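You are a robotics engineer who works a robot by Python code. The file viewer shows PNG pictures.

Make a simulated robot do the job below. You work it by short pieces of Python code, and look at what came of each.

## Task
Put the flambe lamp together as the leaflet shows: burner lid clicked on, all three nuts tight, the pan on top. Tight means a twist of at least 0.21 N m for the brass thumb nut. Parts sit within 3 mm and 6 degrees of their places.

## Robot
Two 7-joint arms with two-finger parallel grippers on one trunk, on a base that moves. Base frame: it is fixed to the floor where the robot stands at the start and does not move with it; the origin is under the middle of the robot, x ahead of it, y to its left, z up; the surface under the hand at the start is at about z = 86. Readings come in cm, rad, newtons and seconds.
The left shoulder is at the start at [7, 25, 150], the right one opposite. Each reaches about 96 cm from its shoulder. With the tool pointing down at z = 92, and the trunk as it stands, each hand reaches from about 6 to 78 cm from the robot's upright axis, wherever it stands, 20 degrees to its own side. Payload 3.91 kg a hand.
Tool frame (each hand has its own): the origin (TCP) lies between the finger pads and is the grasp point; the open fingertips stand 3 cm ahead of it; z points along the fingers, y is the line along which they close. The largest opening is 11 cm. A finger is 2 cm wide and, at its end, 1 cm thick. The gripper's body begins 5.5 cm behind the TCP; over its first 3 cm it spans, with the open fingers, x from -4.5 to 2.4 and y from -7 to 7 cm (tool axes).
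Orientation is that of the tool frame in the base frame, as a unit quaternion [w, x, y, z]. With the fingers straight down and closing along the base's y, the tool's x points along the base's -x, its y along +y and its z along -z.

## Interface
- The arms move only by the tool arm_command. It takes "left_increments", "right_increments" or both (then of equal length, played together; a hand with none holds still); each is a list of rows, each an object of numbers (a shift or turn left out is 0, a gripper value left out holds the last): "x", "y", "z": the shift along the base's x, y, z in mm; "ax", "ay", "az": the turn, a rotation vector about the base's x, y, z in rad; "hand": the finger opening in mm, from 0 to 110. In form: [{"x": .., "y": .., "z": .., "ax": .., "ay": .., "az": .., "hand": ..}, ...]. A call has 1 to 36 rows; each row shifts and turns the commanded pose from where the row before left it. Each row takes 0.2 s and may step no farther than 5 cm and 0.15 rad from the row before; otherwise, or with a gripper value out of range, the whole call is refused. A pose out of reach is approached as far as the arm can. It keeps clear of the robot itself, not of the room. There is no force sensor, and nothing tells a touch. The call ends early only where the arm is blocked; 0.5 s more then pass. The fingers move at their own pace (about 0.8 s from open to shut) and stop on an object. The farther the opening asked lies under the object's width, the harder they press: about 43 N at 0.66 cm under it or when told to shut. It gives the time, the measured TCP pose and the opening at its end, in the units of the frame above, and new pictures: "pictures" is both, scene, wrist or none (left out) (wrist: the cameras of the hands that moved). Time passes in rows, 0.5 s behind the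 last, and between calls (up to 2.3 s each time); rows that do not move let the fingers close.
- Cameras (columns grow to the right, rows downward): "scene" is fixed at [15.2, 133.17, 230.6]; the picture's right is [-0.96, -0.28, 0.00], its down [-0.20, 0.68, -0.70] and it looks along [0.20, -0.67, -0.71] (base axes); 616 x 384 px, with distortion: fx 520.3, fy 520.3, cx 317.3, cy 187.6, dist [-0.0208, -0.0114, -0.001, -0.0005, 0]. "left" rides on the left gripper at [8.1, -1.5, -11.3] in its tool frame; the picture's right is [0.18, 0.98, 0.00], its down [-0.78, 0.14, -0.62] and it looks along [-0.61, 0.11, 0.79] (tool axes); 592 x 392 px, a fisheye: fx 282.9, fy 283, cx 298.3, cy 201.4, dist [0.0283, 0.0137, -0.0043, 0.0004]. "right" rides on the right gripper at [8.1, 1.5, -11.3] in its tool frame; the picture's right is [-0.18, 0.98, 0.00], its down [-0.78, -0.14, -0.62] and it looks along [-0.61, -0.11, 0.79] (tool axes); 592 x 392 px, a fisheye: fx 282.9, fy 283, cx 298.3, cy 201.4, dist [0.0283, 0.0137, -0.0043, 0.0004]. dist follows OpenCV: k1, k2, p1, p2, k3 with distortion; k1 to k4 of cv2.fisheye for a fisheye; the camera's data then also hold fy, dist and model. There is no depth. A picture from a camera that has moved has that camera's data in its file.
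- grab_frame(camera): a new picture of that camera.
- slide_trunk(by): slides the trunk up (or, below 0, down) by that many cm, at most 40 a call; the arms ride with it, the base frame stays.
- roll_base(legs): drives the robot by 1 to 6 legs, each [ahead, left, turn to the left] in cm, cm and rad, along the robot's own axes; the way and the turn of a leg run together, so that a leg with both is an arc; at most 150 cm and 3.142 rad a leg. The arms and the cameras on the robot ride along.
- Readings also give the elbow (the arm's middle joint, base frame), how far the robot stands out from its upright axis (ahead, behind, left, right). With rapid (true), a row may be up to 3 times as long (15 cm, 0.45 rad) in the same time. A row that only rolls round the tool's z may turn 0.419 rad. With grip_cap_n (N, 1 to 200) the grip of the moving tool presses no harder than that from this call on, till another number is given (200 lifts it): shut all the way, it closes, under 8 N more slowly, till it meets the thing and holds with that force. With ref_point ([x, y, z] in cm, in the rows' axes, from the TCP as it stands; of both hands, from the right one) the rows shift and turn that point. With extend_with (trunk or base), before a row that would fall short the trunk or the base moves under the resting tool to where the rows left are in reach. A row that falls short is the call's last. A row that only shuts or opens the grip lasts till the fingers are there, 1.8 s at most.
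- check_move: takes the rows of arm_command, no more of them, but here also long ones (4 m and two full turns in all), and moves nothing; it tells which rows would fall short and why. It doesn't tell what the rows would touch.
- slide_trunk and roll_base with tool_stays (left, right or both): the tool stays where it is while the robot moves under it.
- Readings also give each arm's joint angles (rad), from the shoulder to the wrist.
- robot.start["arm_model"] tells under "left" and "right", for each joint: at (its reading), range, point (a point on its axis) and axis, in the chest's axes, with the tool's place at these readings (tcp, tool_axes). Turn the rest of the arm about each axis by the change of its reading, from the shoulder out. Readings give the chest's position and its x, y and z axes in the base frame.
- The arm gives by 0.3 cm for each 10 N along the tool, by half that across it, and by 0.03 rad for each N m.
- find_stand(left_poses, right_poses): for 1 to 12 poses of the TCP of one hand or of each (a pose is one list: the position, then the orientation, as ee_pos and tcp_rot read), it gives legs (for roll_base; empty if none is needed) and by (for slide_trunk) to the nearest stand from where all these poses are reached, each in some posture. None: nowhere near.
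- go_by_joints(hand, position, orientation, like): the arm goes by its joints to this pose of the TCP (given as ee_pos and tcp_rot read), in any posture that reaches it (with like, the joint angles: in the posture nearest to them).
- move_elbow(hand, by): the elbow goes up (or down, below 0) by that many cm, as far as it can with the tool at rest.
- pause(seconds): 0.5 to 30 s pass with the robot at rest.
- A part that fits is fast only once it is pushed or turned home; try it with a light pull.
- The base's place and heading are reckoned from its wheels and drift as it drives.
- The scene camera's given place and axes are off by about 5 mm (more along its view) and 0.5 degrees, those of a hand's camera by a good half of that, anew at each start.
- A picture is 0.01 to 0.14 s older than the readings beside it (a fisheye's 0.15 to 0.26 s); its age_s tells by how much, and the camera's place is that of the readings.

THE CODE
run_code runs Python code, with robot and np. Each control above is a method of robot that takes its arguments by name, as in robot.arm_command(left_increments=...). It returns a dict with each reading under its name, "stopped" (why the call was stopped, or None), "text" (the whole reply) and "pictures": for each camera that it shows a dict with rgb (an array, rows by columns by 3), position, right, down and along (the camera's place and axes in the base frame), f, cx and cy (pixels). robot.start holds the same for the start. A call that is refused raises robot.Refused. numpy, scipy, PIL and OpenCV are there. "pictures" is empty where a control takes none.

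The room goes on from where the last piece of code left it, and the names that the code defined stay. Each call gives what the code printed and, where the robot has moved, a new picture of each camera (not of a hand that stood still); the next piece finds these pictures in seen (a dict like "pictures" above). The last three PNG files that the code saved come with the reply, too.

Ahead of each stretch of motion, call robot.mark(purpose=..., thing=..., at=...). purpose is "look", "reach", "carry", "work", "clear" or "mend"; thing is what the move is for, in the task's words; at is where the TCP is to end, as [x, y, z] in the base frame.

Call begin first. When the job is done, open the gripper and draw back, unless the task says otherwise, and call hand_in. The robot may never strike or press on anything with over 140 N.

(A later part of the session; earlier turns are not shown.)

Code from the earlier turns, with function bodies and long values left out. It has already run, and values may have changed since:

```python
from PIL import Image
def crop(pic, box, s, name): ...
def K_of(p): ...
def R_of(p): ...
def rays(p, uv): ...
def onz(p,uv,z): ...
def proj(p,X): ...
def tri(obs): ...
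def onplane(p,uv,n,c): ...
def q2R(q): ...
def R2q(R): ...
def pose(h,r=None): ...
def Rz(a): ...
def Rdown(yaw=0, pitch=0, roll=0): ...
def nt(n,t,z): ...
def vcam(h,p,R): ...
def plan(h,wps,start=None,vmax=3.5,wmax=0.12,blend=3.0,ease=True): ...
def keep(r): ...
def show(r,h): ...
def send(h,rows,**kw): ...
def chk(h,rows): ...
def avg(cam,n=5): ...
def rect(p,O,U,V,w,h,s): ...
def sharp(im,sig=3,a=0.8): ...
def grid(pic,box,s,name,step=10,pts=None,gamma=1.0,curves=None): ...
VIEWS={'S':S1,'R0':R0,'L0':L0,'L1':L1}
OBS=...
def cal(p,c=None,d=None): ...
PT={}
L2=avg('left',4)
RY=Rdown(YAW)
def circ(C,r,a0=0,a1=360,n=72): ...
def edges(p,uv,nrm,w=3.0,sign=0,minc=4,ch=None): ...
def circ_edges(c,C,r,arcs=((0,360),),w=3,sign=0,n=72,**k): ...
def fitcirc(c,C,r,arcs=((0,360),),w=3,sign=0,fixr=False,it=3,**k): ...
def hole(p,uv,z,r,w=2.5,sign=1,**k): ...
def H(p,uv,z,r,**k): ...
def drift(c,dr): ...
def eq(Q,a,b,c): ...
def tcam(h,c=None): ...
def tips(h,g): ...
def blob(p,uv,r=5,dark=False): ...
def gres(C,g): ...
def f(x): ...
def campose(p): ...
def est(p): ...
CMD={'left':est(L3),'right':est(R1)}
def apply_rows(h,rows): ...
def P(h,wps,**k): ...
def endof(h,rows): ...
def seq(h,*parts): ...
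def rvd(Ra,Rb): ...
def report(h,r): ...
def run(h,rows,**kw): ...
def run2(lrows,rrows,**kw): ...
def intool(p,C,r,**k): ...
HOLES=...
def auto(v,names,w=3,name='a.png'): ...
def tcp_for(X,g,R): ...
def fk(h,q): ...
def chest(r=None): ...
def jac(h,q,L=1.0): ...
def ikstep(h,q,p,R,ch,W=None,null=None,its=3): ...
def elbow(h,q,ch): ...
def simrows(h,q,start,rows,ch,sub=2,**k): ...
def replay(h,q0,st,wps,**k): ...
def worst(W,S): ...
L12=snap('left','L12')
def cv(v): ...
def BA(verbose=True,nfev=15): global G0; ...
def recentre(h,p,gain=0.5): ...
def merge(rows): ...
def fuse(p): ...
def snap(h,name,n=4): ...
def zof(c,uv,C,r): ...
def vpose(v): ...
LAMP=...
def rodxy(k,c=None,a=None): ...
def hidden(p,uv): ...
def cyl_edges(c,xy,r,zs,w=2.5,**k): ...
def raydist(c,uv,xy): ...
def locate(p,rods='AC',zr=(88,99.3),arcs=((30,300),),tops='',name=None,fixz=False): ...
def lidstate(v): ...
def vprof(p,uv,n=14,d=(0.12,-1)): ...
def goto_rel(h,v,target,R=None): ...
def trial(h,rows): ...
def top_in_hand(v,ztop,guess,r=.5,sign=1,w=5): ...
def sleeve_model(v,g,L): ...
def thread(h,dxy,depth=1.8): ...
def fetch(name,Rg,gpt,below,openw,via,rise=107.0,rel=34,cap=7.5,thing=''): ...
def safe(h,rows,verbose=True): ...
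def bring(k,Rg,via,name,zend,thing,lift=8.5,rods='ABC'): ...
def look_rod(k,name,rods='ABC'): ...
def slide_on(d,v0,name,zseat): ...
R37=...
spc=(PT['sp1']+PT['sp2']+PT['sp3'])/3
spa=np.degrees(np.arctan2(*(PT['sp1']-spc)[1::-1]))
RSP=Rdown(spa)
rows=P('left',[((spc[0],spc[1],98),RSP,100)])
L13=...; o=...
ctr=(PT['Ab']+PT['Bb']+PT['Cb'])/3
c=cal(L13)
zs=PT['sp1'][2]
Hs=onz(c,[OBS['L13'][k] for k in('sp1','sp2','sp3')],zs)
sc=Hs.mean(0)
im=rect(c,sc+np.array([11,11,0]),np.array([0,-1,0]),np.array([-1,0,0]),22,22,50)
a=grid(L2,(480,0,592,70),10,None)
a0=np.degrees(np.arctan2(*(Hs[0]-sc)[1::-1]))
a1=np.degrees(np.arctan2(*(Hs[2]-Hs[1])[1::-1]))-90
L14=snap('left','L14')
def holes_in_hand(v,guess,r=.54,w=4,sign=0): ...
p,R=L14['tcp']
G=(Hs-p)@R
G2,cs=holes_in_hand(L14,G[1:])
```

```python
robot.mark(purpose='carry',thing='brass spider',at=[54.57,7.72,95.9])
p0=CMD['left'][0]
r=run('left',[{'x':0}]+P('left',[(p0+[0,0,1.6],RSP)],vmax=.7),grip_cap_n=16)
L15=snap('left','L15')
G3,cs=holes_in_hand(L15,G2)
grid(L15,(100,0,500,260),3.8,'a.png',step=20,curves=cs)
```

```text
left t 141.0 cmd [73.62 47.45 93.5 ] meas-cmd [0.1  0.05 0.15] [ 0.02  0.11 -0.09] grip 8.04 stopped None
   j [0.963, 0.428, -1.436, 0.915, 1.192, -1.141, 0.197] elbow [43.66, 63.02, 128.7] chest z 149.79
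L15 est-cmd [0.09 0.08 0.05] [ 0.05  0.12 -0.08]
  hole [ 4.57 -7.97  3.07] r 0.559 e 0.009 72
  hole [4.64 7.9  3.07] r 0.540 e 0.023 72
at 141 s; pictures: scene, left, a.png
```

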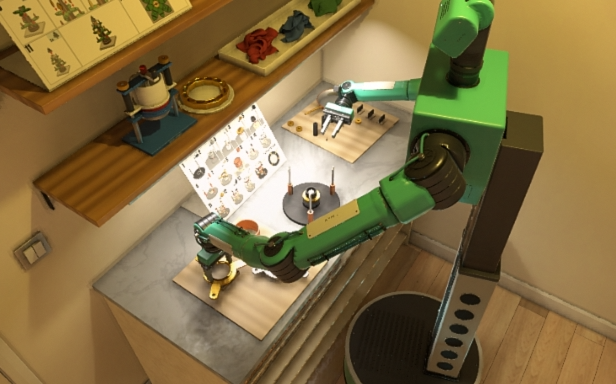

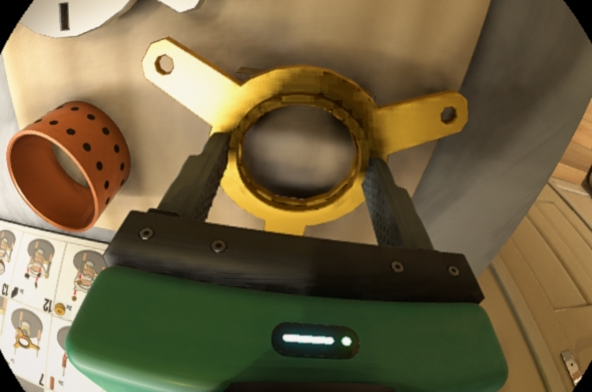

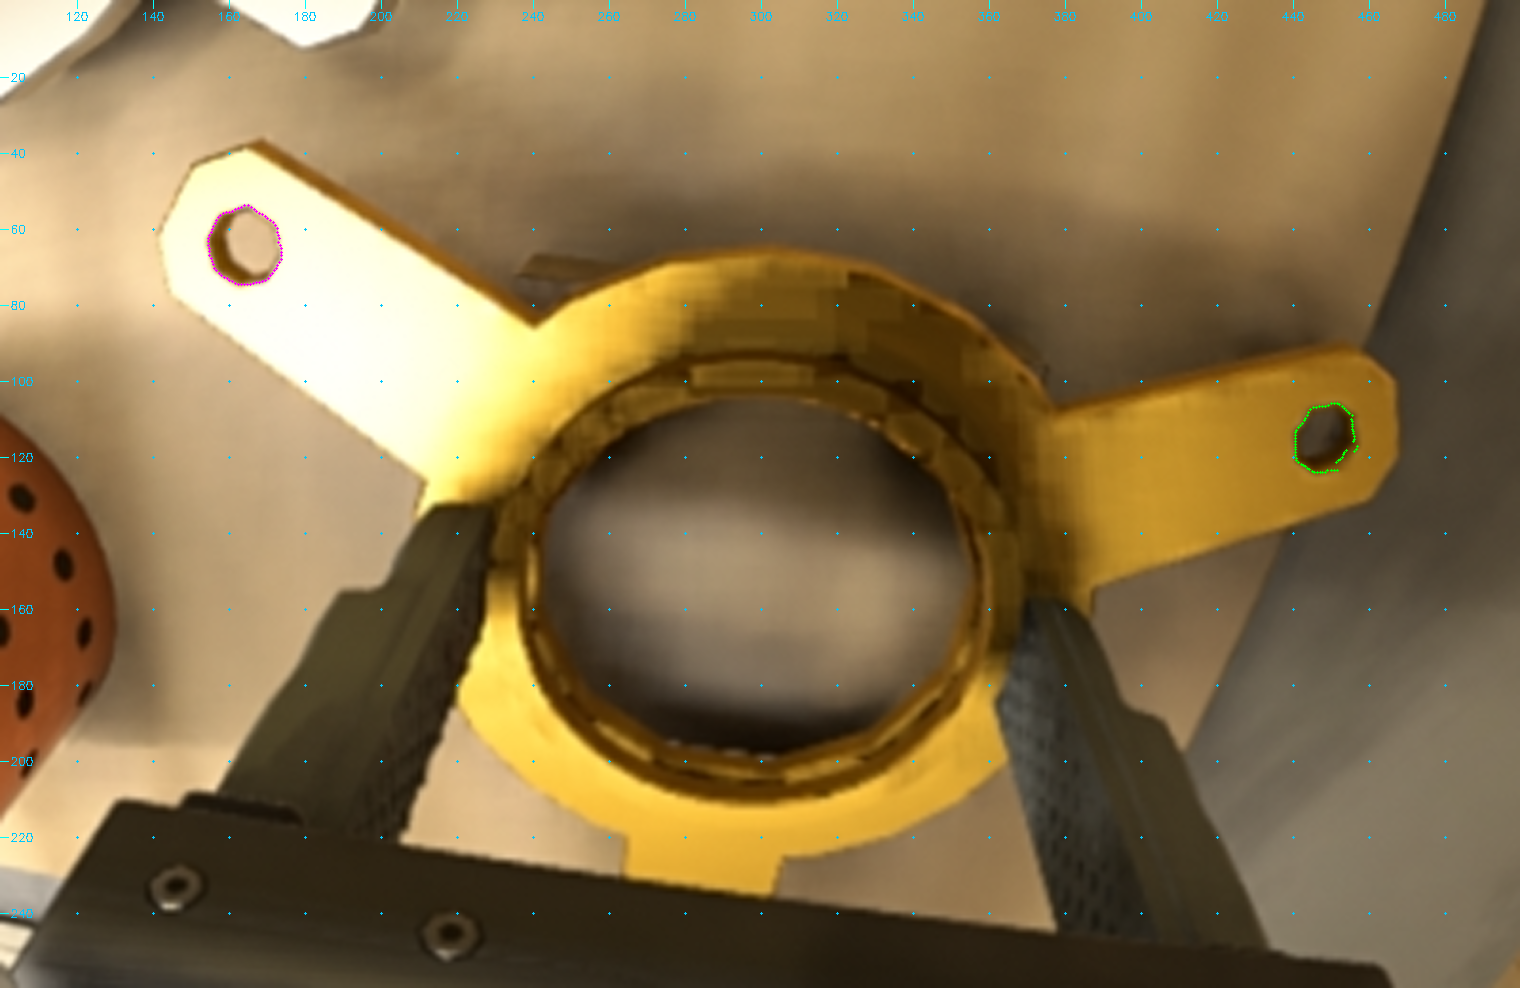

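```python
LAMP['c']=np.array([54.57,7.73]); LAMP['a']=-14.55
def third(a,b,sgn=1):
    m=(a+b)/2; d=b-a; n=np.array([-d[1],d[0],0])*sgn*3**.5/2; return m+n
GH={'C':G3[0],'A':G3[1]}; GH['B']=third(G3[0],G3[1]); print(GH)
def rigid(p,R,GH,x=None):
    """shift and turn about the TCP that bring the holes onto the rods"""
    Hh=np.array([(p+R@GH[k])[:2] for k in'ABC']); T=np.array([rodxy(k) if x is None else rodxy(k,x[:2],x[3]) for k in'ABC'])
    a=Hh-Hh.mean(0); b=T-T.mean(0); th=np.arctan2((a[:,0]*b[:,1]-a[:,1]*b[:,0]).sum(),(a*b).sum())
    M=Rz(np.degrees(th))[:2,:2]; pn=T.mean(0)+M@(p[:2]-Hh.mean(0)); return pn-p[:2],np.degrees(th),T-Hh
d,th,_=rigid(np.r_[LAMP['c'],106],RY,GH); RT=Rz(th)@RY; tg=np.r_[LAMP['c']+d,106.35]; print(tg,th)
p0=CMD['left'][0]
rows=P('left',[(p0+[0,0,6],RSP),((60,28,108.5),RT),(tg+[0,0,3.5],RT),(tg,RT)],blend=2.0,vmax=3.0)
if safe('left',rows):
    r=run('left',rows)
    L16=snap('left','L16')
    G4,cs=holes_in_hand(L16,G3,w=2.5)
    x=locate(L16,rods='AC',zr=(93,99.3),name='a.png'); print(rigid(*L16['tcp'],GH,x))
    c=cal(L16); cs+=[proj(c,circ(np.r_[rodxy(k,x[:2],x[3]),101.38+x[2]],.31)) for k in'AC']
    Image.fromarray(np.concatenate([grid(L16,(130,30,210,100),9,None,curves=cs),grid(L16,(400,75,480,145),9,None,curves=cs)],1)).save('b.png')
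    grid(avg('right'),(180,0,420,120),6,'c.png')
```

```text
{'C': array([ 4.57, -7.97,  3.07]), 'A': array([4.64, 7.9 , 3.07]), 'B': array([-9.14,  0.02,  3.07])}
[ 54.6    7.74 106.35] 0.20280495722831104
rows 21 elbow t min 55.3 z 129..132 shelf 12.2 margin [1.92 0.35 1.04 0.88 1.67 0.43 1.83] every row is in reach
left t 145.7 cmd [ 54.6    7.74 106.35] meas-cmd [ 0.06 -0.13  0.03] [ 0.2  -0.26  0.09] grip 8.04 stopped None
   j [0.998, -0.054, -1.52, 1.353, 0.988, -1.524, 1.148] elbow [46.53, 43.84, 128.33] chest z 149.87
L16 est-cmd [-0.02 -0.06 -0.03] [ 0.18 -0.26  0.09]
  hole [ 4.54 -8.01  3.07] r 0.530 e 0.013 72
  hole [4.63 7.95 3.07] r 0.536 e 0.015 64
lamp at [54.51  7.6 ] dz 0.13 turn -14.61 rod r 0.383 disc r 10.69 med 0.24 184 []
(array([-0.05, -0.07]), np.float64(-0.14720548064190261), array([[-0.03, -0.06],
       [-0.05, -0.1 ],
       [-0.07, -0.06]]))
at 146 s; pictures: scene, left, a.png, b.png, c.png
```

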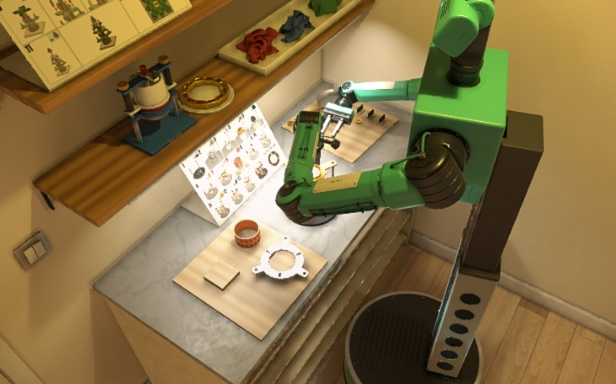

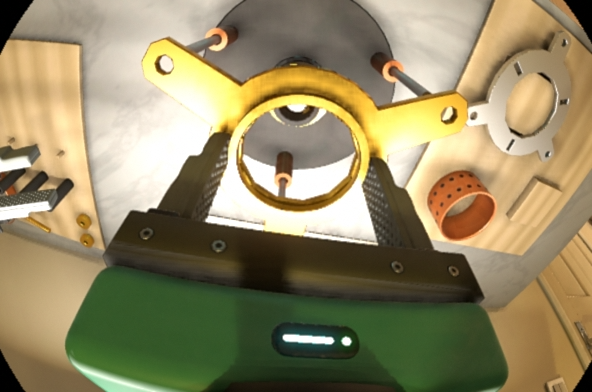

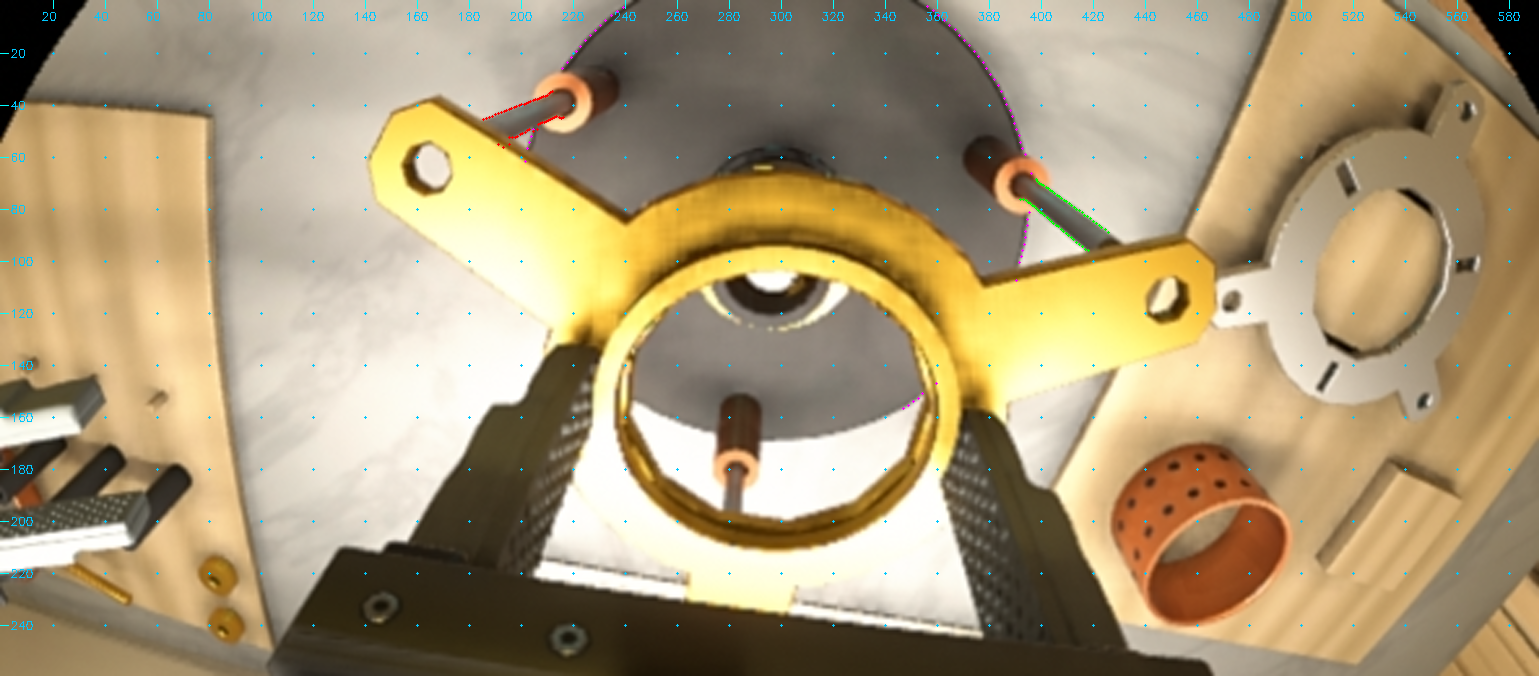

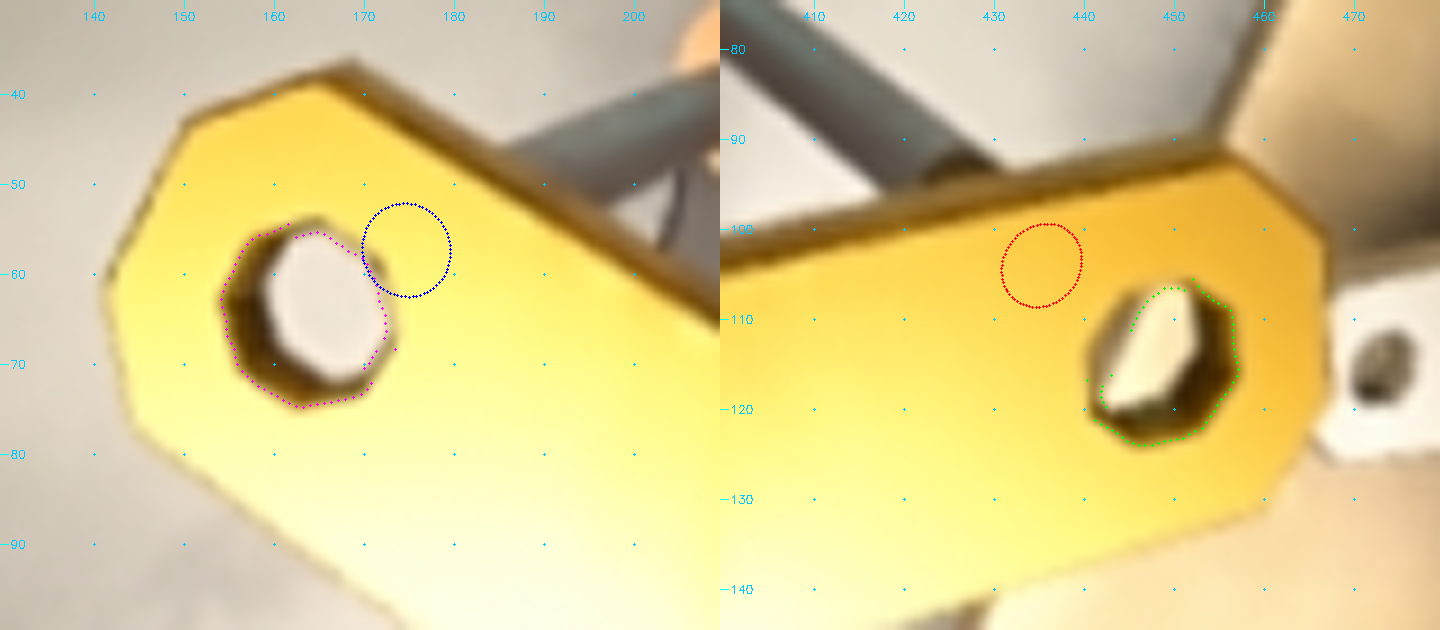

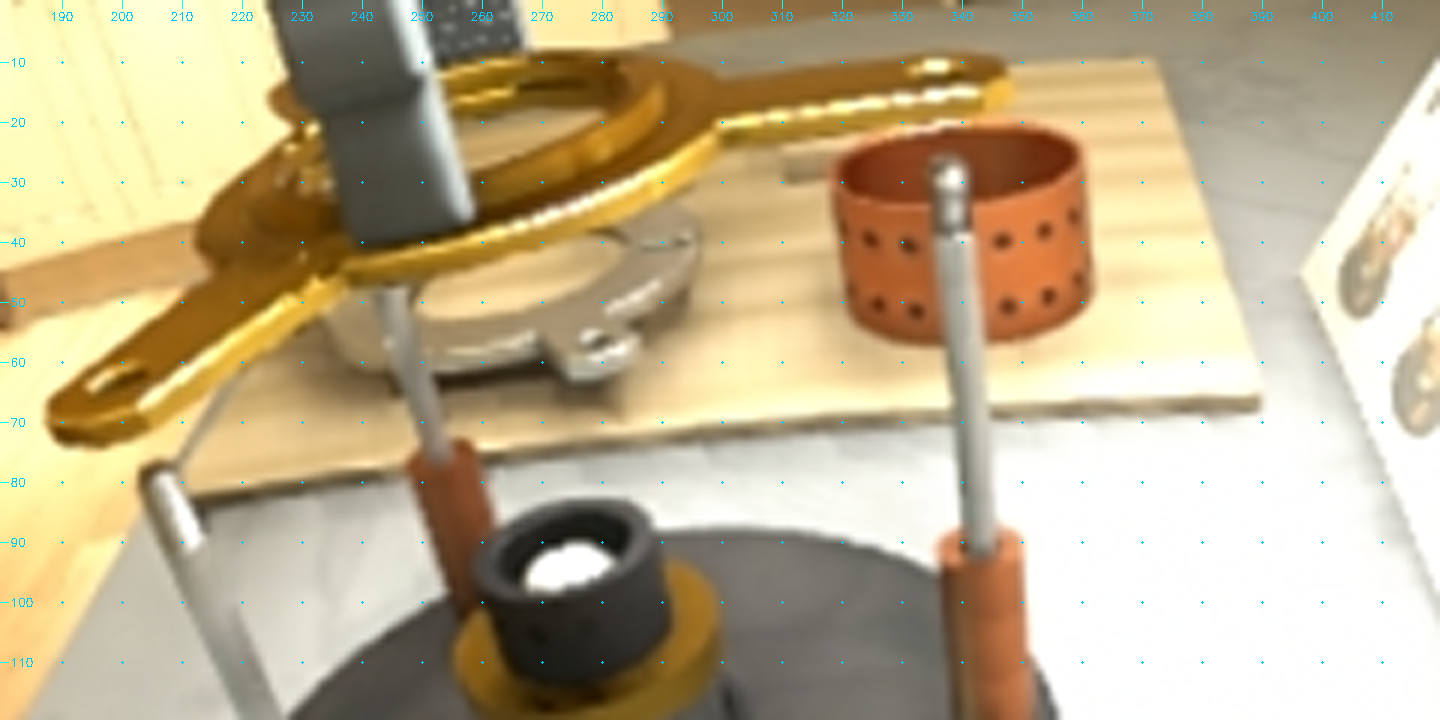

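```python
p0,Rc=CMD['left']; Rc=Rz(-0.12)@Rc; p1=p0+[-0.05,-0.07,0]
r=run('left',P('left',[(p1+[0,0,-0.25],Rc),(np.r_[p1[:2],105.3],Rc)],vmax=0.5,blend=0))
L17=snap('left','L17')
x=locate(L17,rods='ABC',zr=(93,98.5)); print(rigid(*L17['tcp'],GH,x))
c=cal(L17); p,R=L17['tcp']; cs=[proj(c,circ(np.r_[rodxy(k,x[:2],x[3]),101.38+x[2]],.31)) for k in'AC']+[proj(c,circ(p+R@(GH[k]+[0,0,.6]),.53)) for k in'AC']
Image.fromarray(np.concatenate([grid(L17,(140,40,190,90),14,None,curves=cs),grid(L17,(420,88,470,138),14,None,curves=cs)],1)).save('b.png')
grid(avg('right'),(180,0,380,100),7,'c.png')
```

```text
left t 146.8 cmd [ 54.55   7.67 105.3 ] meas-cmd [-0.01  0.07  0.03] [ 0.2  -0.26  0.21] grip 8.04 stopped None
   j [0.986, -0.056, -1.527, 1.335, 0.977, -1.508, 1.141] elbow [46.29, 43.89, 128.03] chest z 149.86
L17 est-cmd [-0.03  0.03 -0.03] [ 0.22 -0.2   0.26]
lamp at [54.47  7.75] dz -0.07 turn -14.56 rod r 0.383 disc r 10.71 med 0.22 198 []
(array([-0.04,  0.04]), np.float64(-0.14762143740859693), array([[-0.01,  0.06],
       [-0.04,  0.02],
       [-0.06,  0.06]]))
at 147 s; pictures: scene, left, b.png, c.png
```

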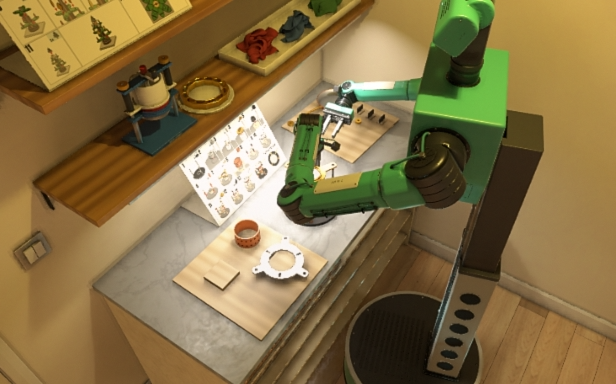

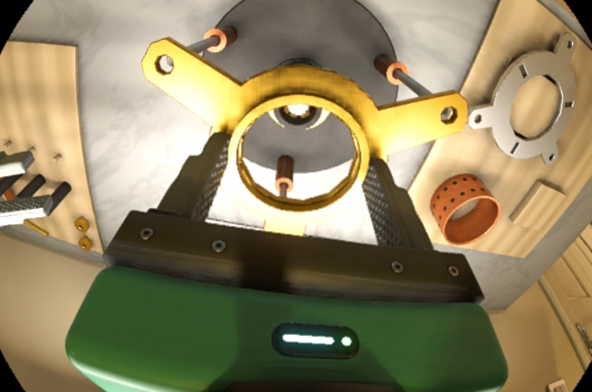

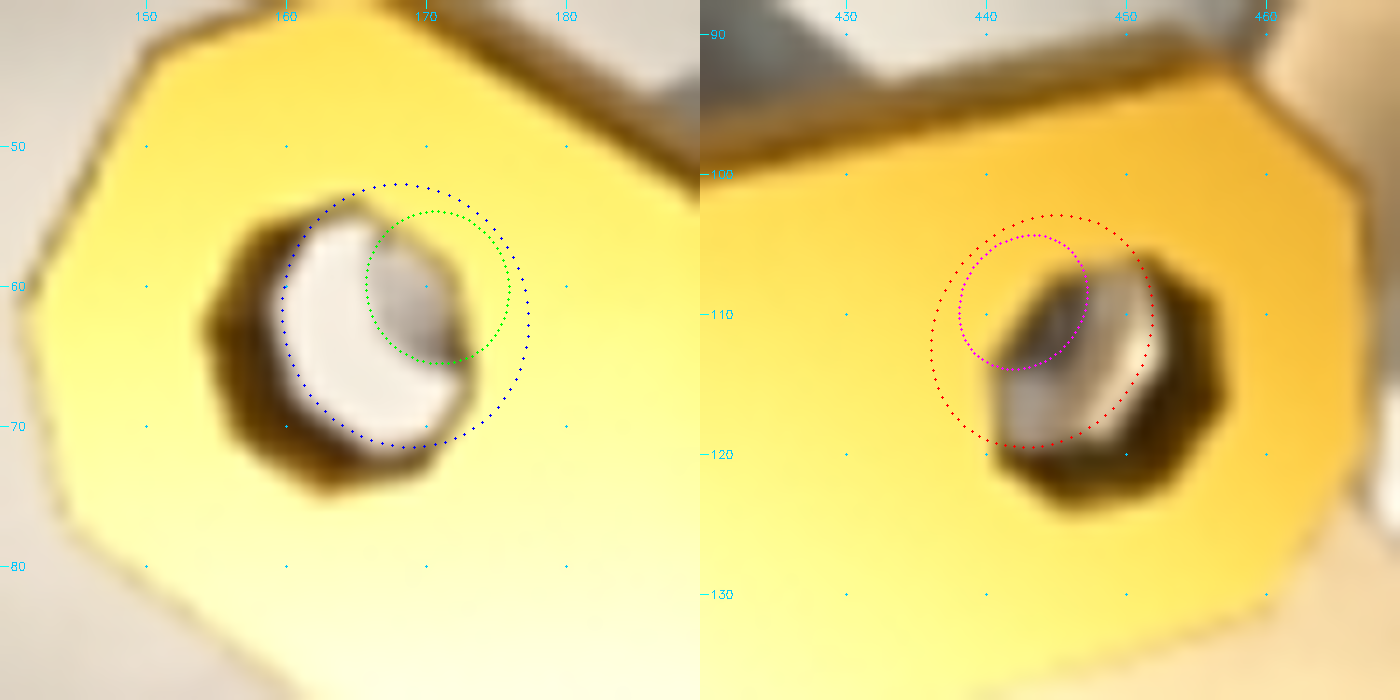

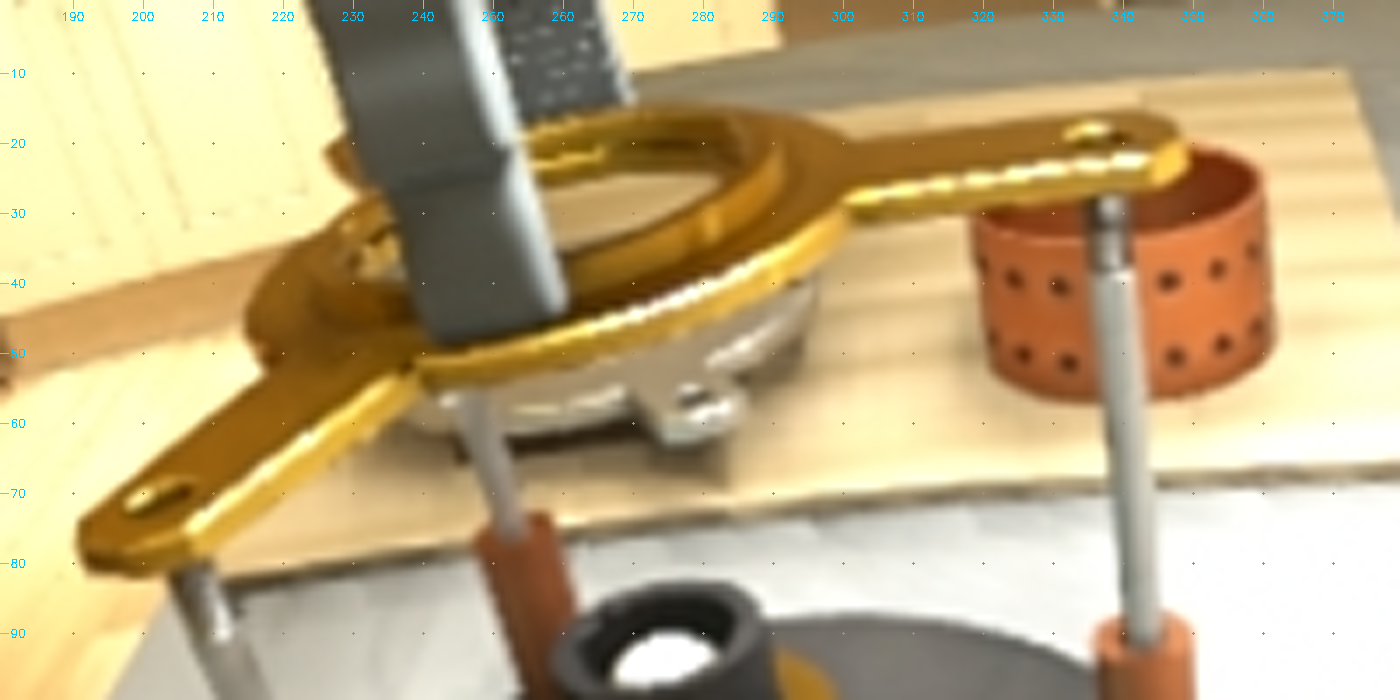

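```python
p0,Rc=CMD['left']
r=run('left',P('left',[(p0+[-0.03,0.03,-1.2],Rc)],vmax=0.4))
L18=snap('left','L18',2); dz=L18['tcp'][0][2]-CMD['left'][0][2]
x=locate(L18,rods='ABC',zr=(93,98)); print(dz,rigid(*L18['tcp'],GH,x))
grid(avg('right',2),(180,0,380,100),6,'b.png')
if dz<0.2:
    p0,Rc=CMD['left']
    r=run('left',P('left',[(np.r_[p0[:2],96.6],Rc),(np.r_[p0[:2],95.75],Rc)],vmax=1.2,blend=0))
    L19=snap('left','L19'); x=locate(L19,rods='AC',zr=(94,99.3),tops='AC'); print(rigid(*L19['tcp'],GH,x))
    grid(avg('right'),(190,50,380,190),7,'c.png')
```

```text
left t 148.2 cmd [ 54.52   7.7  104.1 ] meas-cmd [-0.04  0.12  0.09] [ 0.2  -0.26  0.21] grip 8.04 stopped None
   j [0.97, -0.059, -1.536, 1.316, 0.965, -1.489, 1.133] elbow [45.69, 43.54, 127.46] chest z 149.86
L18 est-cmd [-0.07  0.07 -0.03] [ 0.22 -0.21  0.22]
lamp at [54.47  7.81] dz 0.00 turn -14.59 rod r 0.380 disc r 10.69 med 0.24 170 []
-0.034973188556080004 (array([0.04, 0.03]), np.float64(-0.1424001520492456), array([[0.06, 0.04],
       [0.04, 0.01],
       [0.02, 0.04]]))
left t 150.3 cmd [54.52  7.7  95.75] meas-cmd [ 0.03 -0.01  0.26] [-0.03 -0.23  0.1 ] grip 8.04 stopped None
   j [0.892, -0.103, -1.606, 1.126, 0.925, -1.328, 1.061] elbow [43.87, 42.13, 125.21] chest z 149.89
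L19 est-cmd [-0.04 -0.01  0.18] [-0.05 -0.24  0.11]
lamp at [54.5   7.68] dz -0.06 turn -14.23 rod r 0.389 disc r 10.67 med 0.24 203 ['A', 'C']
(array([0.03, 0.01]), np.float64(0.33651136040886365), array([[-0.02, -0.  ],
       [ 0.05,  0.06],
       [ 0.06, -0.03]]))
at 150 s; pictures: scene, left, b.png, c.png
```

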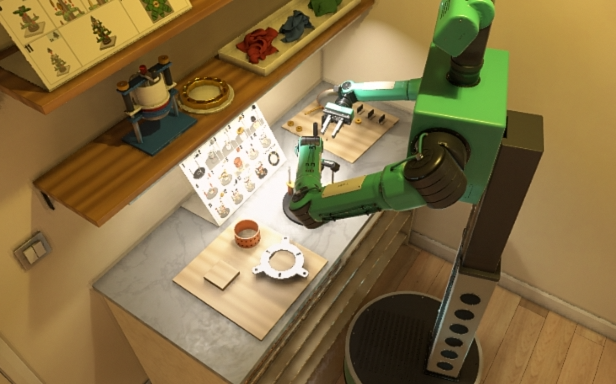

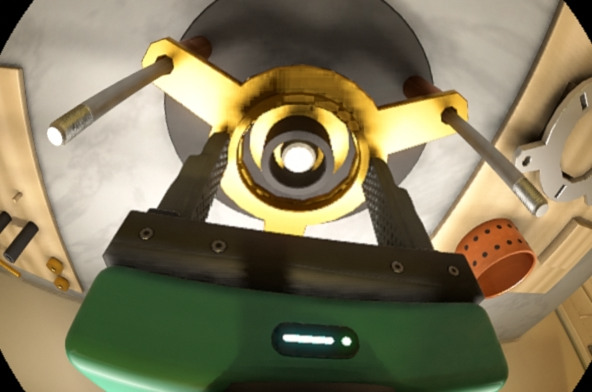

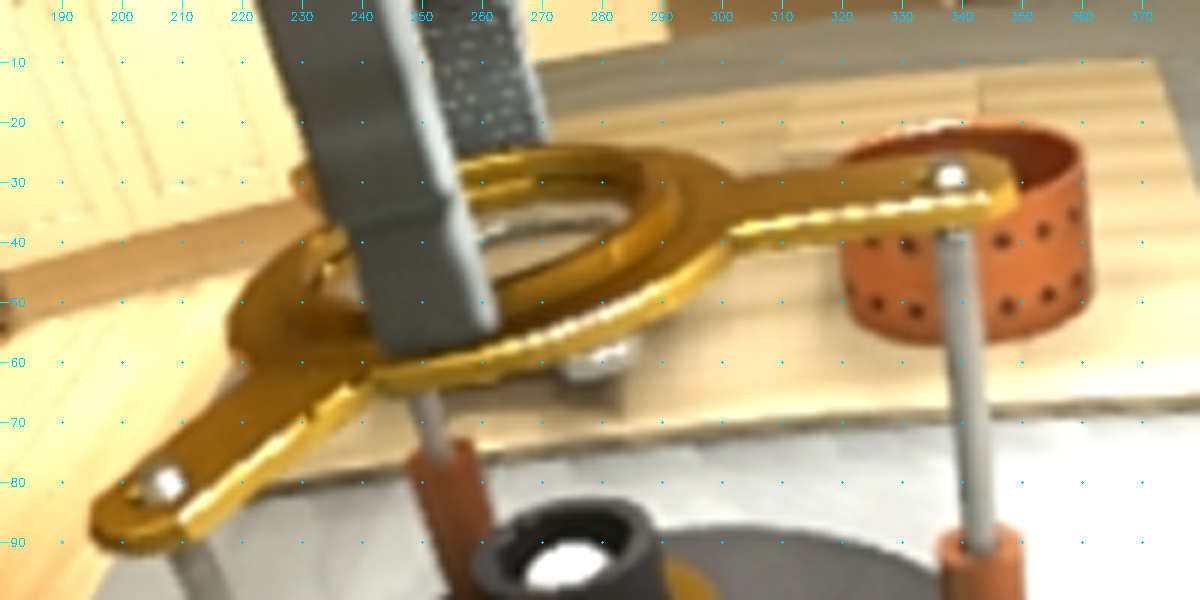

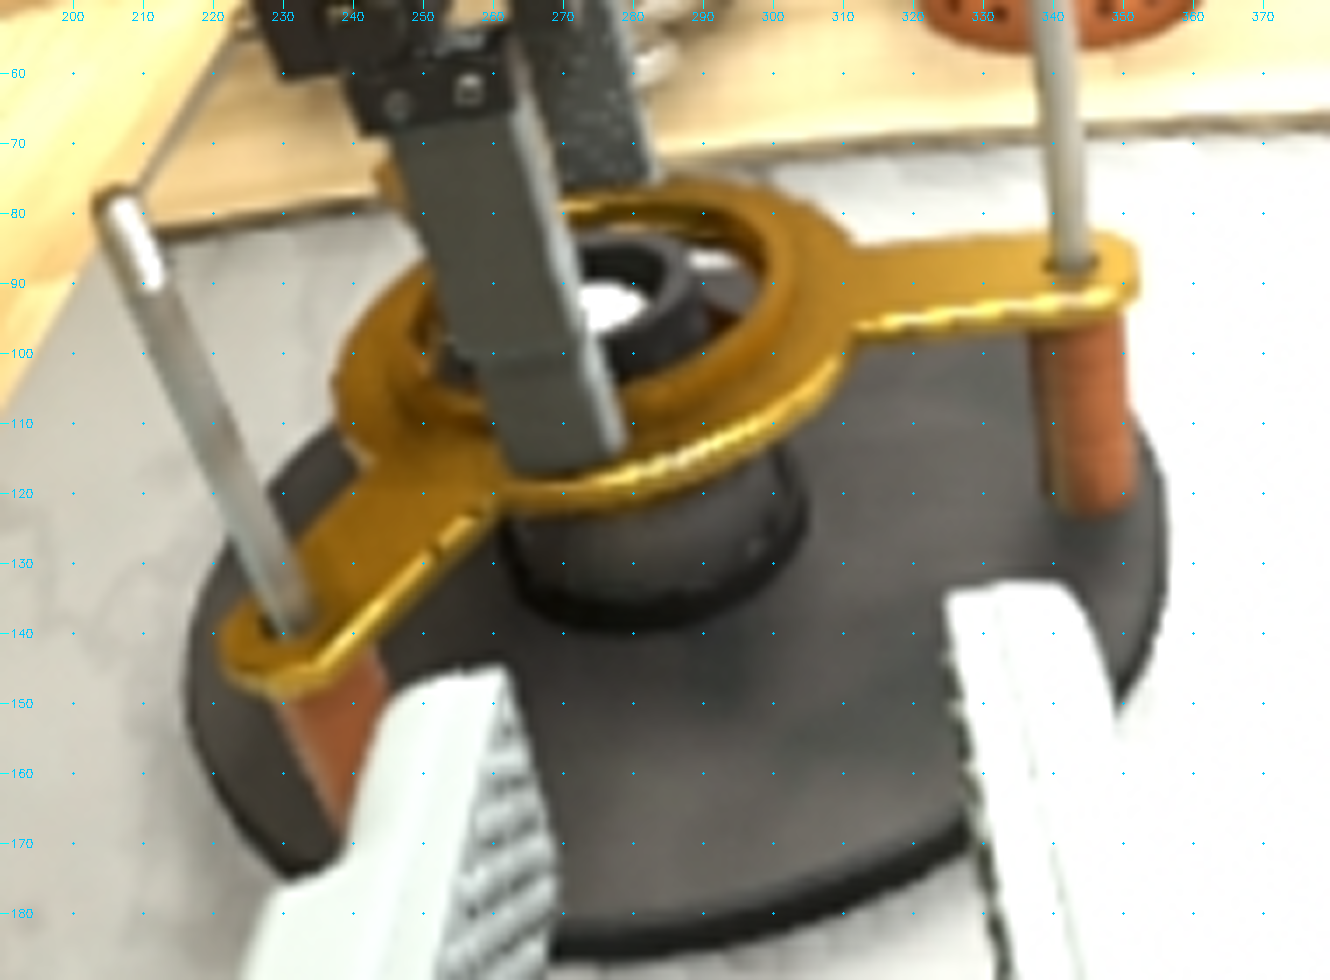

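```python
print([onz(cal(L16),(463,216),z) for z in(91.5,92)])
for z in(91.4,91.7,92.0):
    g0=onz(cal(L16),(463.5,216),z)
    print(z,[(v,)+tuple(np.round(np.r_[f[0][:2],f[1],f[3]],2).tolist()) for v,f in((v,fitcirc(cal(VIEWS[v]),g0,4.2,w=4,sign=1,arcs=a)) for v,a in(('L16',((0,360),)),('L13',((0,360),)),('R11',((0,360),))))])
```

```text
[array([71.37, 29.11, 91.5 ]), array([70.89, 28.71, 92.  ])]
91.4 [('L16', 71.87, 30.22, 4.22, 0.05), ('L13', 71.4, 29.21, 4.28, 0.02), ('R11', 71.77, 30.1, 4.16, 0.05)]
91.7 [('L16', 71.58, 29.97, 4.18, 0.04), ('L13', 71.3, 29.54, 4.21, 0.02), ('R11', 71.47, 29.63, 4.31, 0.08)]
92.0 [('L16', 71.1, 29.41, 4.29, 0.06), ('L13', 71.07, 29.2, 3.81, 0.07), ('R11', 70.94, 29.19, 4.52, 0.07)]
at 150 s; pictures: none, as the robot has not moved
```

```python
p0,Rc=CMD['left']
rows=seq('left',[{'hand':94}],([(np.r_[p0[:2],106.5],Rc),((65,22,106),RY,110),((71.3,29.6,102),RY),((71.3,29.6,98.5),RY)],dict(blend=2.5)))
if safe('left',rows):
    robot.mark(purpose='reach',thing='copper chimney',at=[71.3,29.6,92.2])
    r=run('left',rows)
    L20=snap('left','L20'); c=cal(L20)
    Co,ro,E,e=fitcirc(c,(71.3,29.6,91.6),4.55,w=5,sign=0,arcs=((-100,70),)); print(Co,ro,e)
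    Ci,ri,E2,e=fitcirc(c,(71.3,29.6,91.6),4.2,w=4,sign=1); print(Ci,ri,e)
    grid(L20,(200,40,400,210),7,'a.png',curves=[E,E2])
```

```text
rows 15 elbow t min 52.3 z 125..131 shelf 8.6 margin [1.91 0.3  0.96 1.   1.74 0.49 1.87] every row is in reach
left t 154.0 cmd [71.3 29.6 98.5] meas-cmd [ 0.03 -0.14  0.04] [ 0.1  -0.13  0.18] grip 11.01 stopped None
   j [1.005, 0.222, -1.452, 1.038, 1.086, -1.285, 0.595] elbow [46.43, 55.1, 128.97] chest z 149.94
L20 est-cmd [ 0.   -0.1  -0.01] [ 0.12 -0.14  0.25]
[71.43 29.8  91.6 ] 4.26508284702815 0.0055234879789862745
[71.42 29.8  91.6 ] 4.273453115593042 0.010112292830755543
at 154 s; pictures: scene, left, a.png
```

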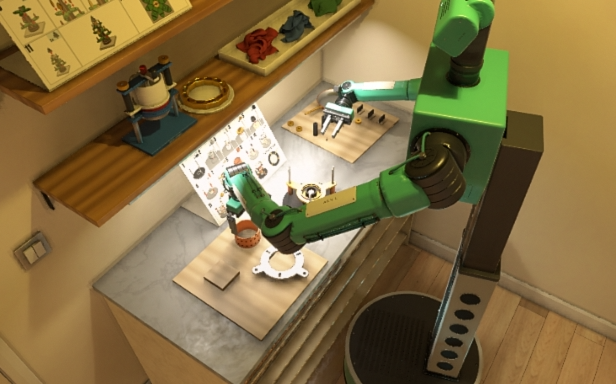

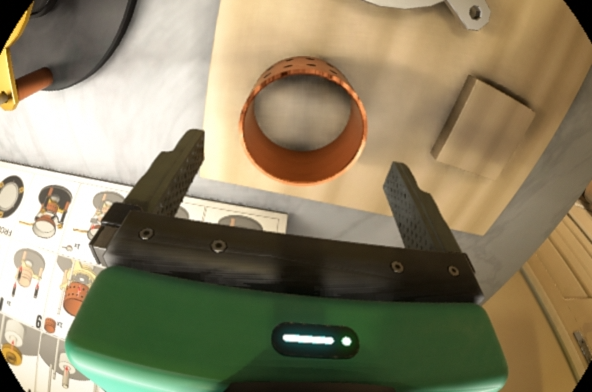

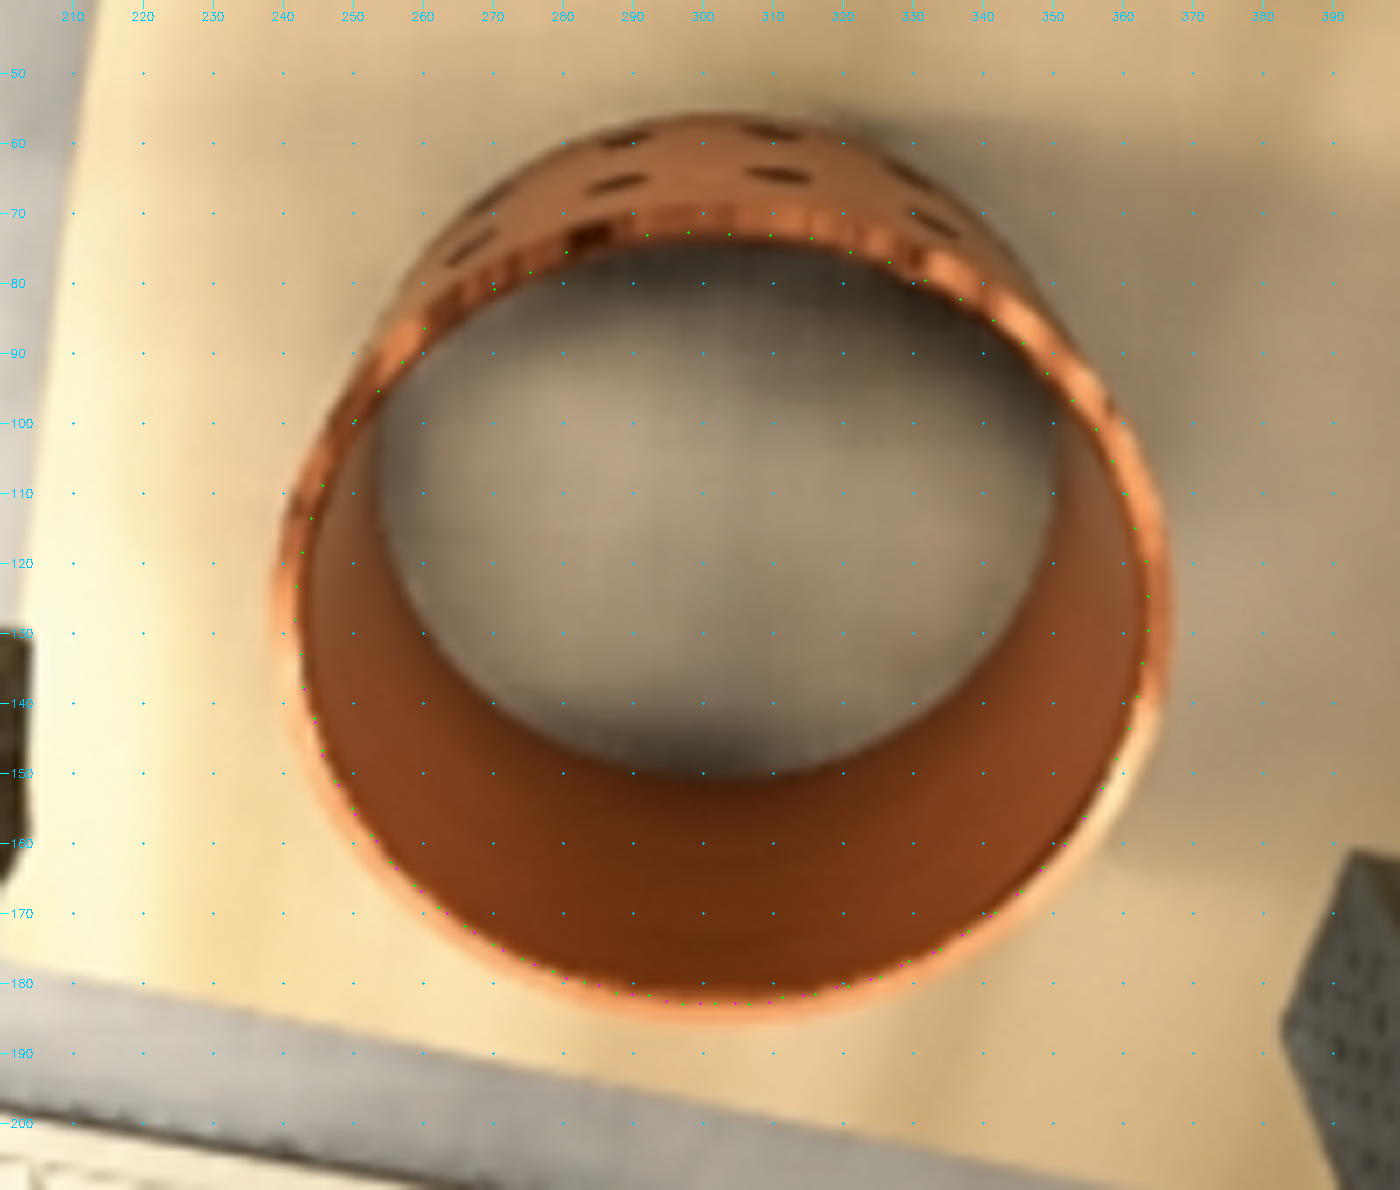

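```python
for z in(91.4,91.6,91.8,92.0):
    Ci,ri,_,e=fitcirc(c,(71.42,29.8,z),4.27,w=4,sign=1); Cb,rb,_,e2=fitcirc(c,np.r_[Ci[:2],86.62],ri,w=4,sign=-1,arcs=((-85,55),),fixr=True); print(z,Ci,round(ri,3),Cb[:2]-Ci[:2],round(e2,3))
CMD['left']=(L20['tcp'][0].copy(),CMD['left'][1])
Ci,ri,_,e=fitcirc(c,(71.42,29.8,91.7),4.27,w=4,sign=1)
r=run('left',seq('left',([((Ci[0],Ci[1],92.1),RY)],dict(vmax=2.0)),[{'x':0},{'hand':0},{'x':0}]),grip_cap_n=7.5)
L21=snap('left','L21'); p,R=L21['tcp']; g=R.T@(Ci-p); print(g)
Cg,rr,E,e=intool(L21,g,ri,w=5,sign=0,arcs=((-110,110),)); print(Cg,rr,e)
Cb,rb,E2,e=intool(L21,g+[0,0,5.08],4.53,w=5,sign=0,arcs=((-55,55),),fixr=True); print(Cb,rb,e)
grid(L21,(190,60,410,250),6,'a.png',curves=[E,E2])
```

```text
91.4 [71.51 29.79 91.4 ] 4.32 [-0.35  0.05] 0.022
91.6 [71.42 29.8  91.6 ] 4.273 [-0.21  0.04] 0.017
91.8 [71.33 29.8  91.8 ] 4.226 [-0.06  0.02] 0.014
92.0 [71.24 29.8  92.  ] 4.179 [0.08 0.  ] 0.009
left t 157.3 cmd [71.37 29.8  92.1 ] meas-cmd [0.21 0.03 0.15] [0.24 0.08 0.07] grip 8.82 stopped None
   j [0.946, 0.136, -1.47, 0.82, 1.087, -1.166, 0.492] elbow [45.18, 51.66, 127.19] chest z 149.95
L21 est-cmd [0.08 0.06 0.06] [0.17 0.11 0.14]
[ 0.06 -0.08  0.46]
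[-0.14  0.05  0.46] 4.317172352055099 0.021865096929535532
[-0.01  0.01  5.54] 4.53 0.004138820391191178
at 157 s; pictures: scene, left, a.png
```

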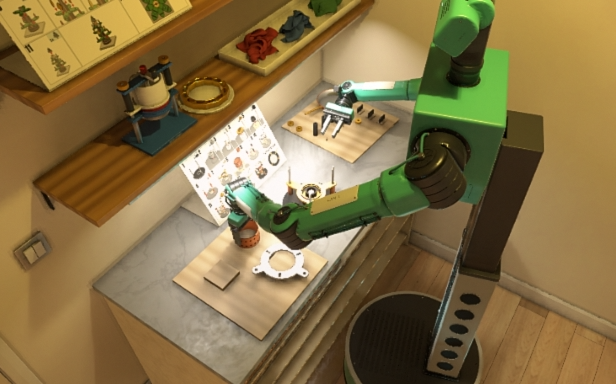

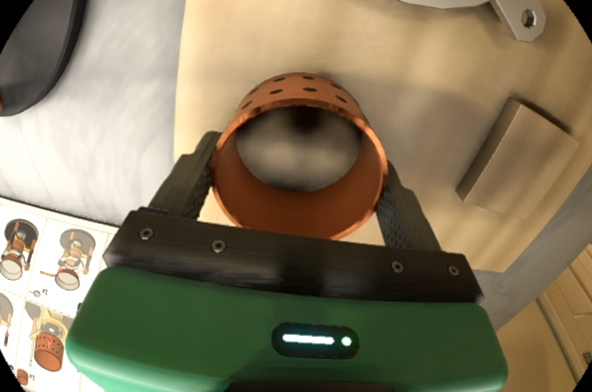

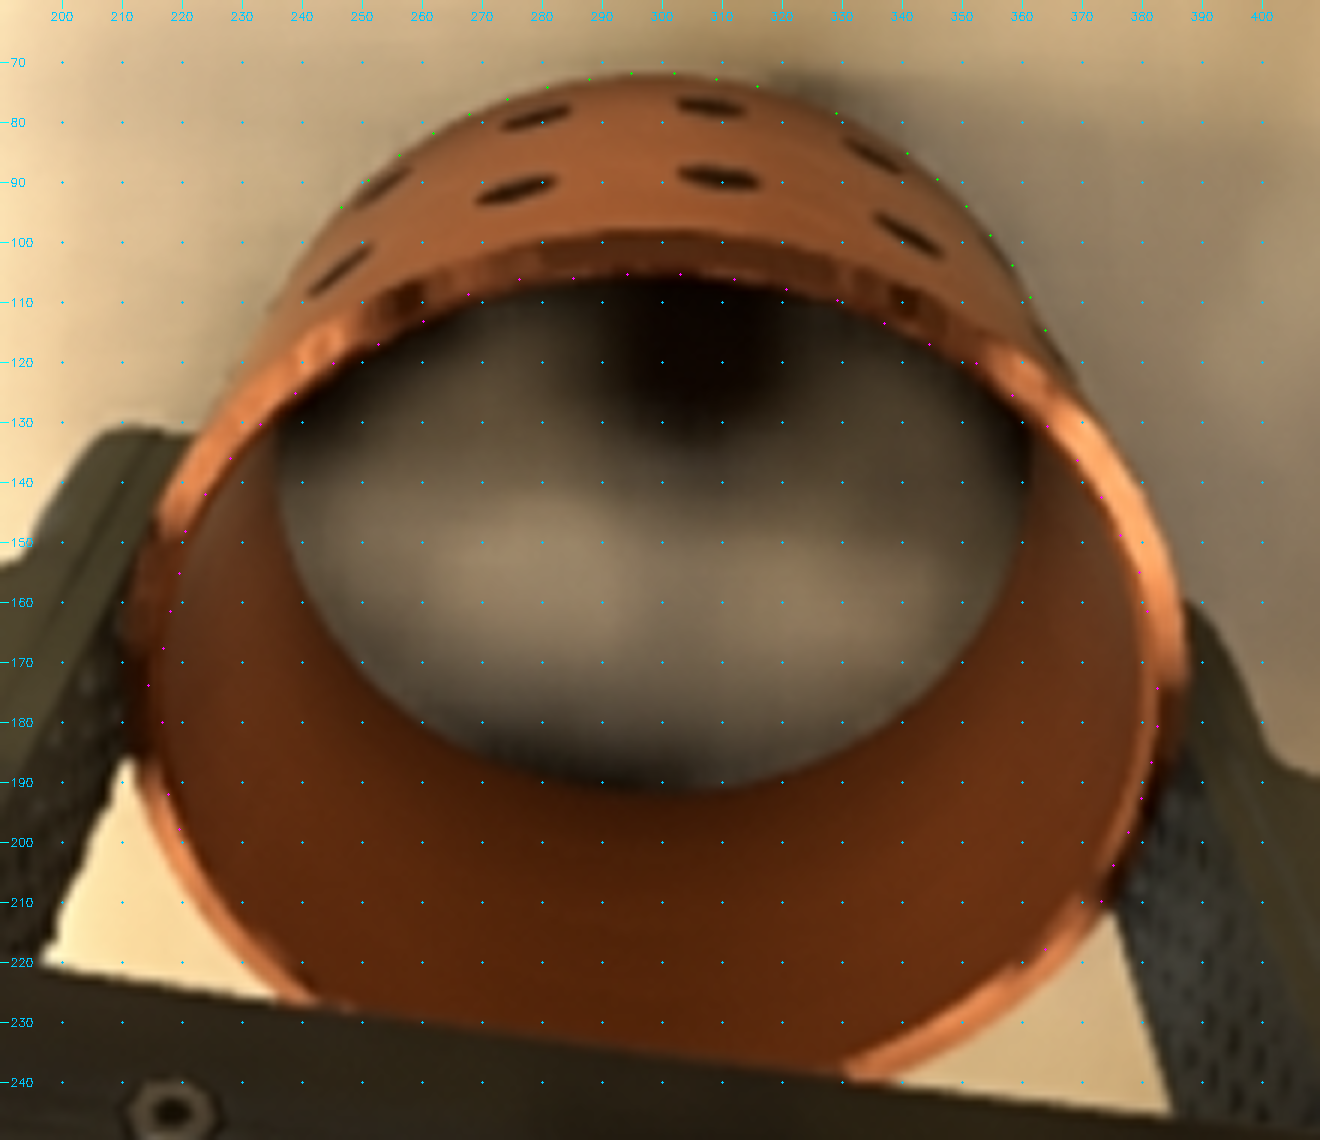

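```python
print(intool(L21,(0,0,0.26),4.2,w=4,sign=0,arcs=((-75,75),))[:2], intool(L21,(0,0,5.54),4.2,w=4,sign=-1,arcs=((110,250),))[:2])
GCH=np.array([0.02,0.01,5.54]); LAMP['c']=np.array([54.52,7.72])
p0=CMD['left'][0]; tg=tcp_for(np.r_[LAMP['c'],94.65],GCH,RY)
rows=P('left',[(p0+[0,0,7],RY),((62,22,108.6),RY),(np.r_[tg[:2],109.2],RY),(tg,RY)],blend=2.5,vmax=3.2)
if safe('left',rows):
    robot.mark(purpose='carry',thing='copper chimney',at=[tg[0],tg[1],98.4])
    r=run('left',rows,grip_cap_n=10)
    L22=snap('left','L22'); p,R=L22['tcp']
    print(intool(L22,(0,0,0.26),4.2,w=3,sign=0,arcs=((-75,75),))[:2])
    x=locate(L22,rods='AC',zr=(94,99.3),tops='AC'); c=cal(L22); print('chimney foot',p+R@GCH)
    C,rr,E,e=fitcirc(c,np.r_[x[:2],92.92+x[2]],5.32,arcs=((130,200),),w=3,sign=0,fixr=True); print('spider',C,e)
    grid(L22,(190,30,410,250),6,'a.png',curves=[E,proj(c,circ(np.r_[x[:2],93.47+x[2]],4.03))])
```

```text
(array([-0.07,  0.01,  0.26]), np.float64(4.296970431755878)) (array([-0.04, -0.  ,  5.54]), np.float64(4.172215182192041))
rows 17 elbow t min 53.7 z 126..131 shelf 9.6 margin [1.91 0.32 1.   0.84 1.77 0.45 1.85] every row is in reach
left t 161.3 cmd [ 54.54   7.71 100.19] meas-cmd [ 0.03  0.14 -0.  ] [0.36 0.07 0.07] grip 8.82 stopped None
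   j [0.93, -0.075, -1.566, 1.229, 0.944, -1.417, 1.093] elbow [44.73, 43.19, 126.38] chest z 150.0
L22 est-cmd [-0.    0.16 -0.02] [0.29 0.13 0.12]
(array([-0.05,  0.03,  0.26]), np.float64(4.2831381581373815))
lamp at [54.45  7.84] dz 0.13 turn -14.62 rod r 0.386 disc r 10.69 med 0.14 206 ['A', 'C']
chimney foot [54.5   7.91 94.63]
spider [54.43  7.79 93.05] 0.011447544076816918
at 161 s; pictures: scene, left, a.png
```

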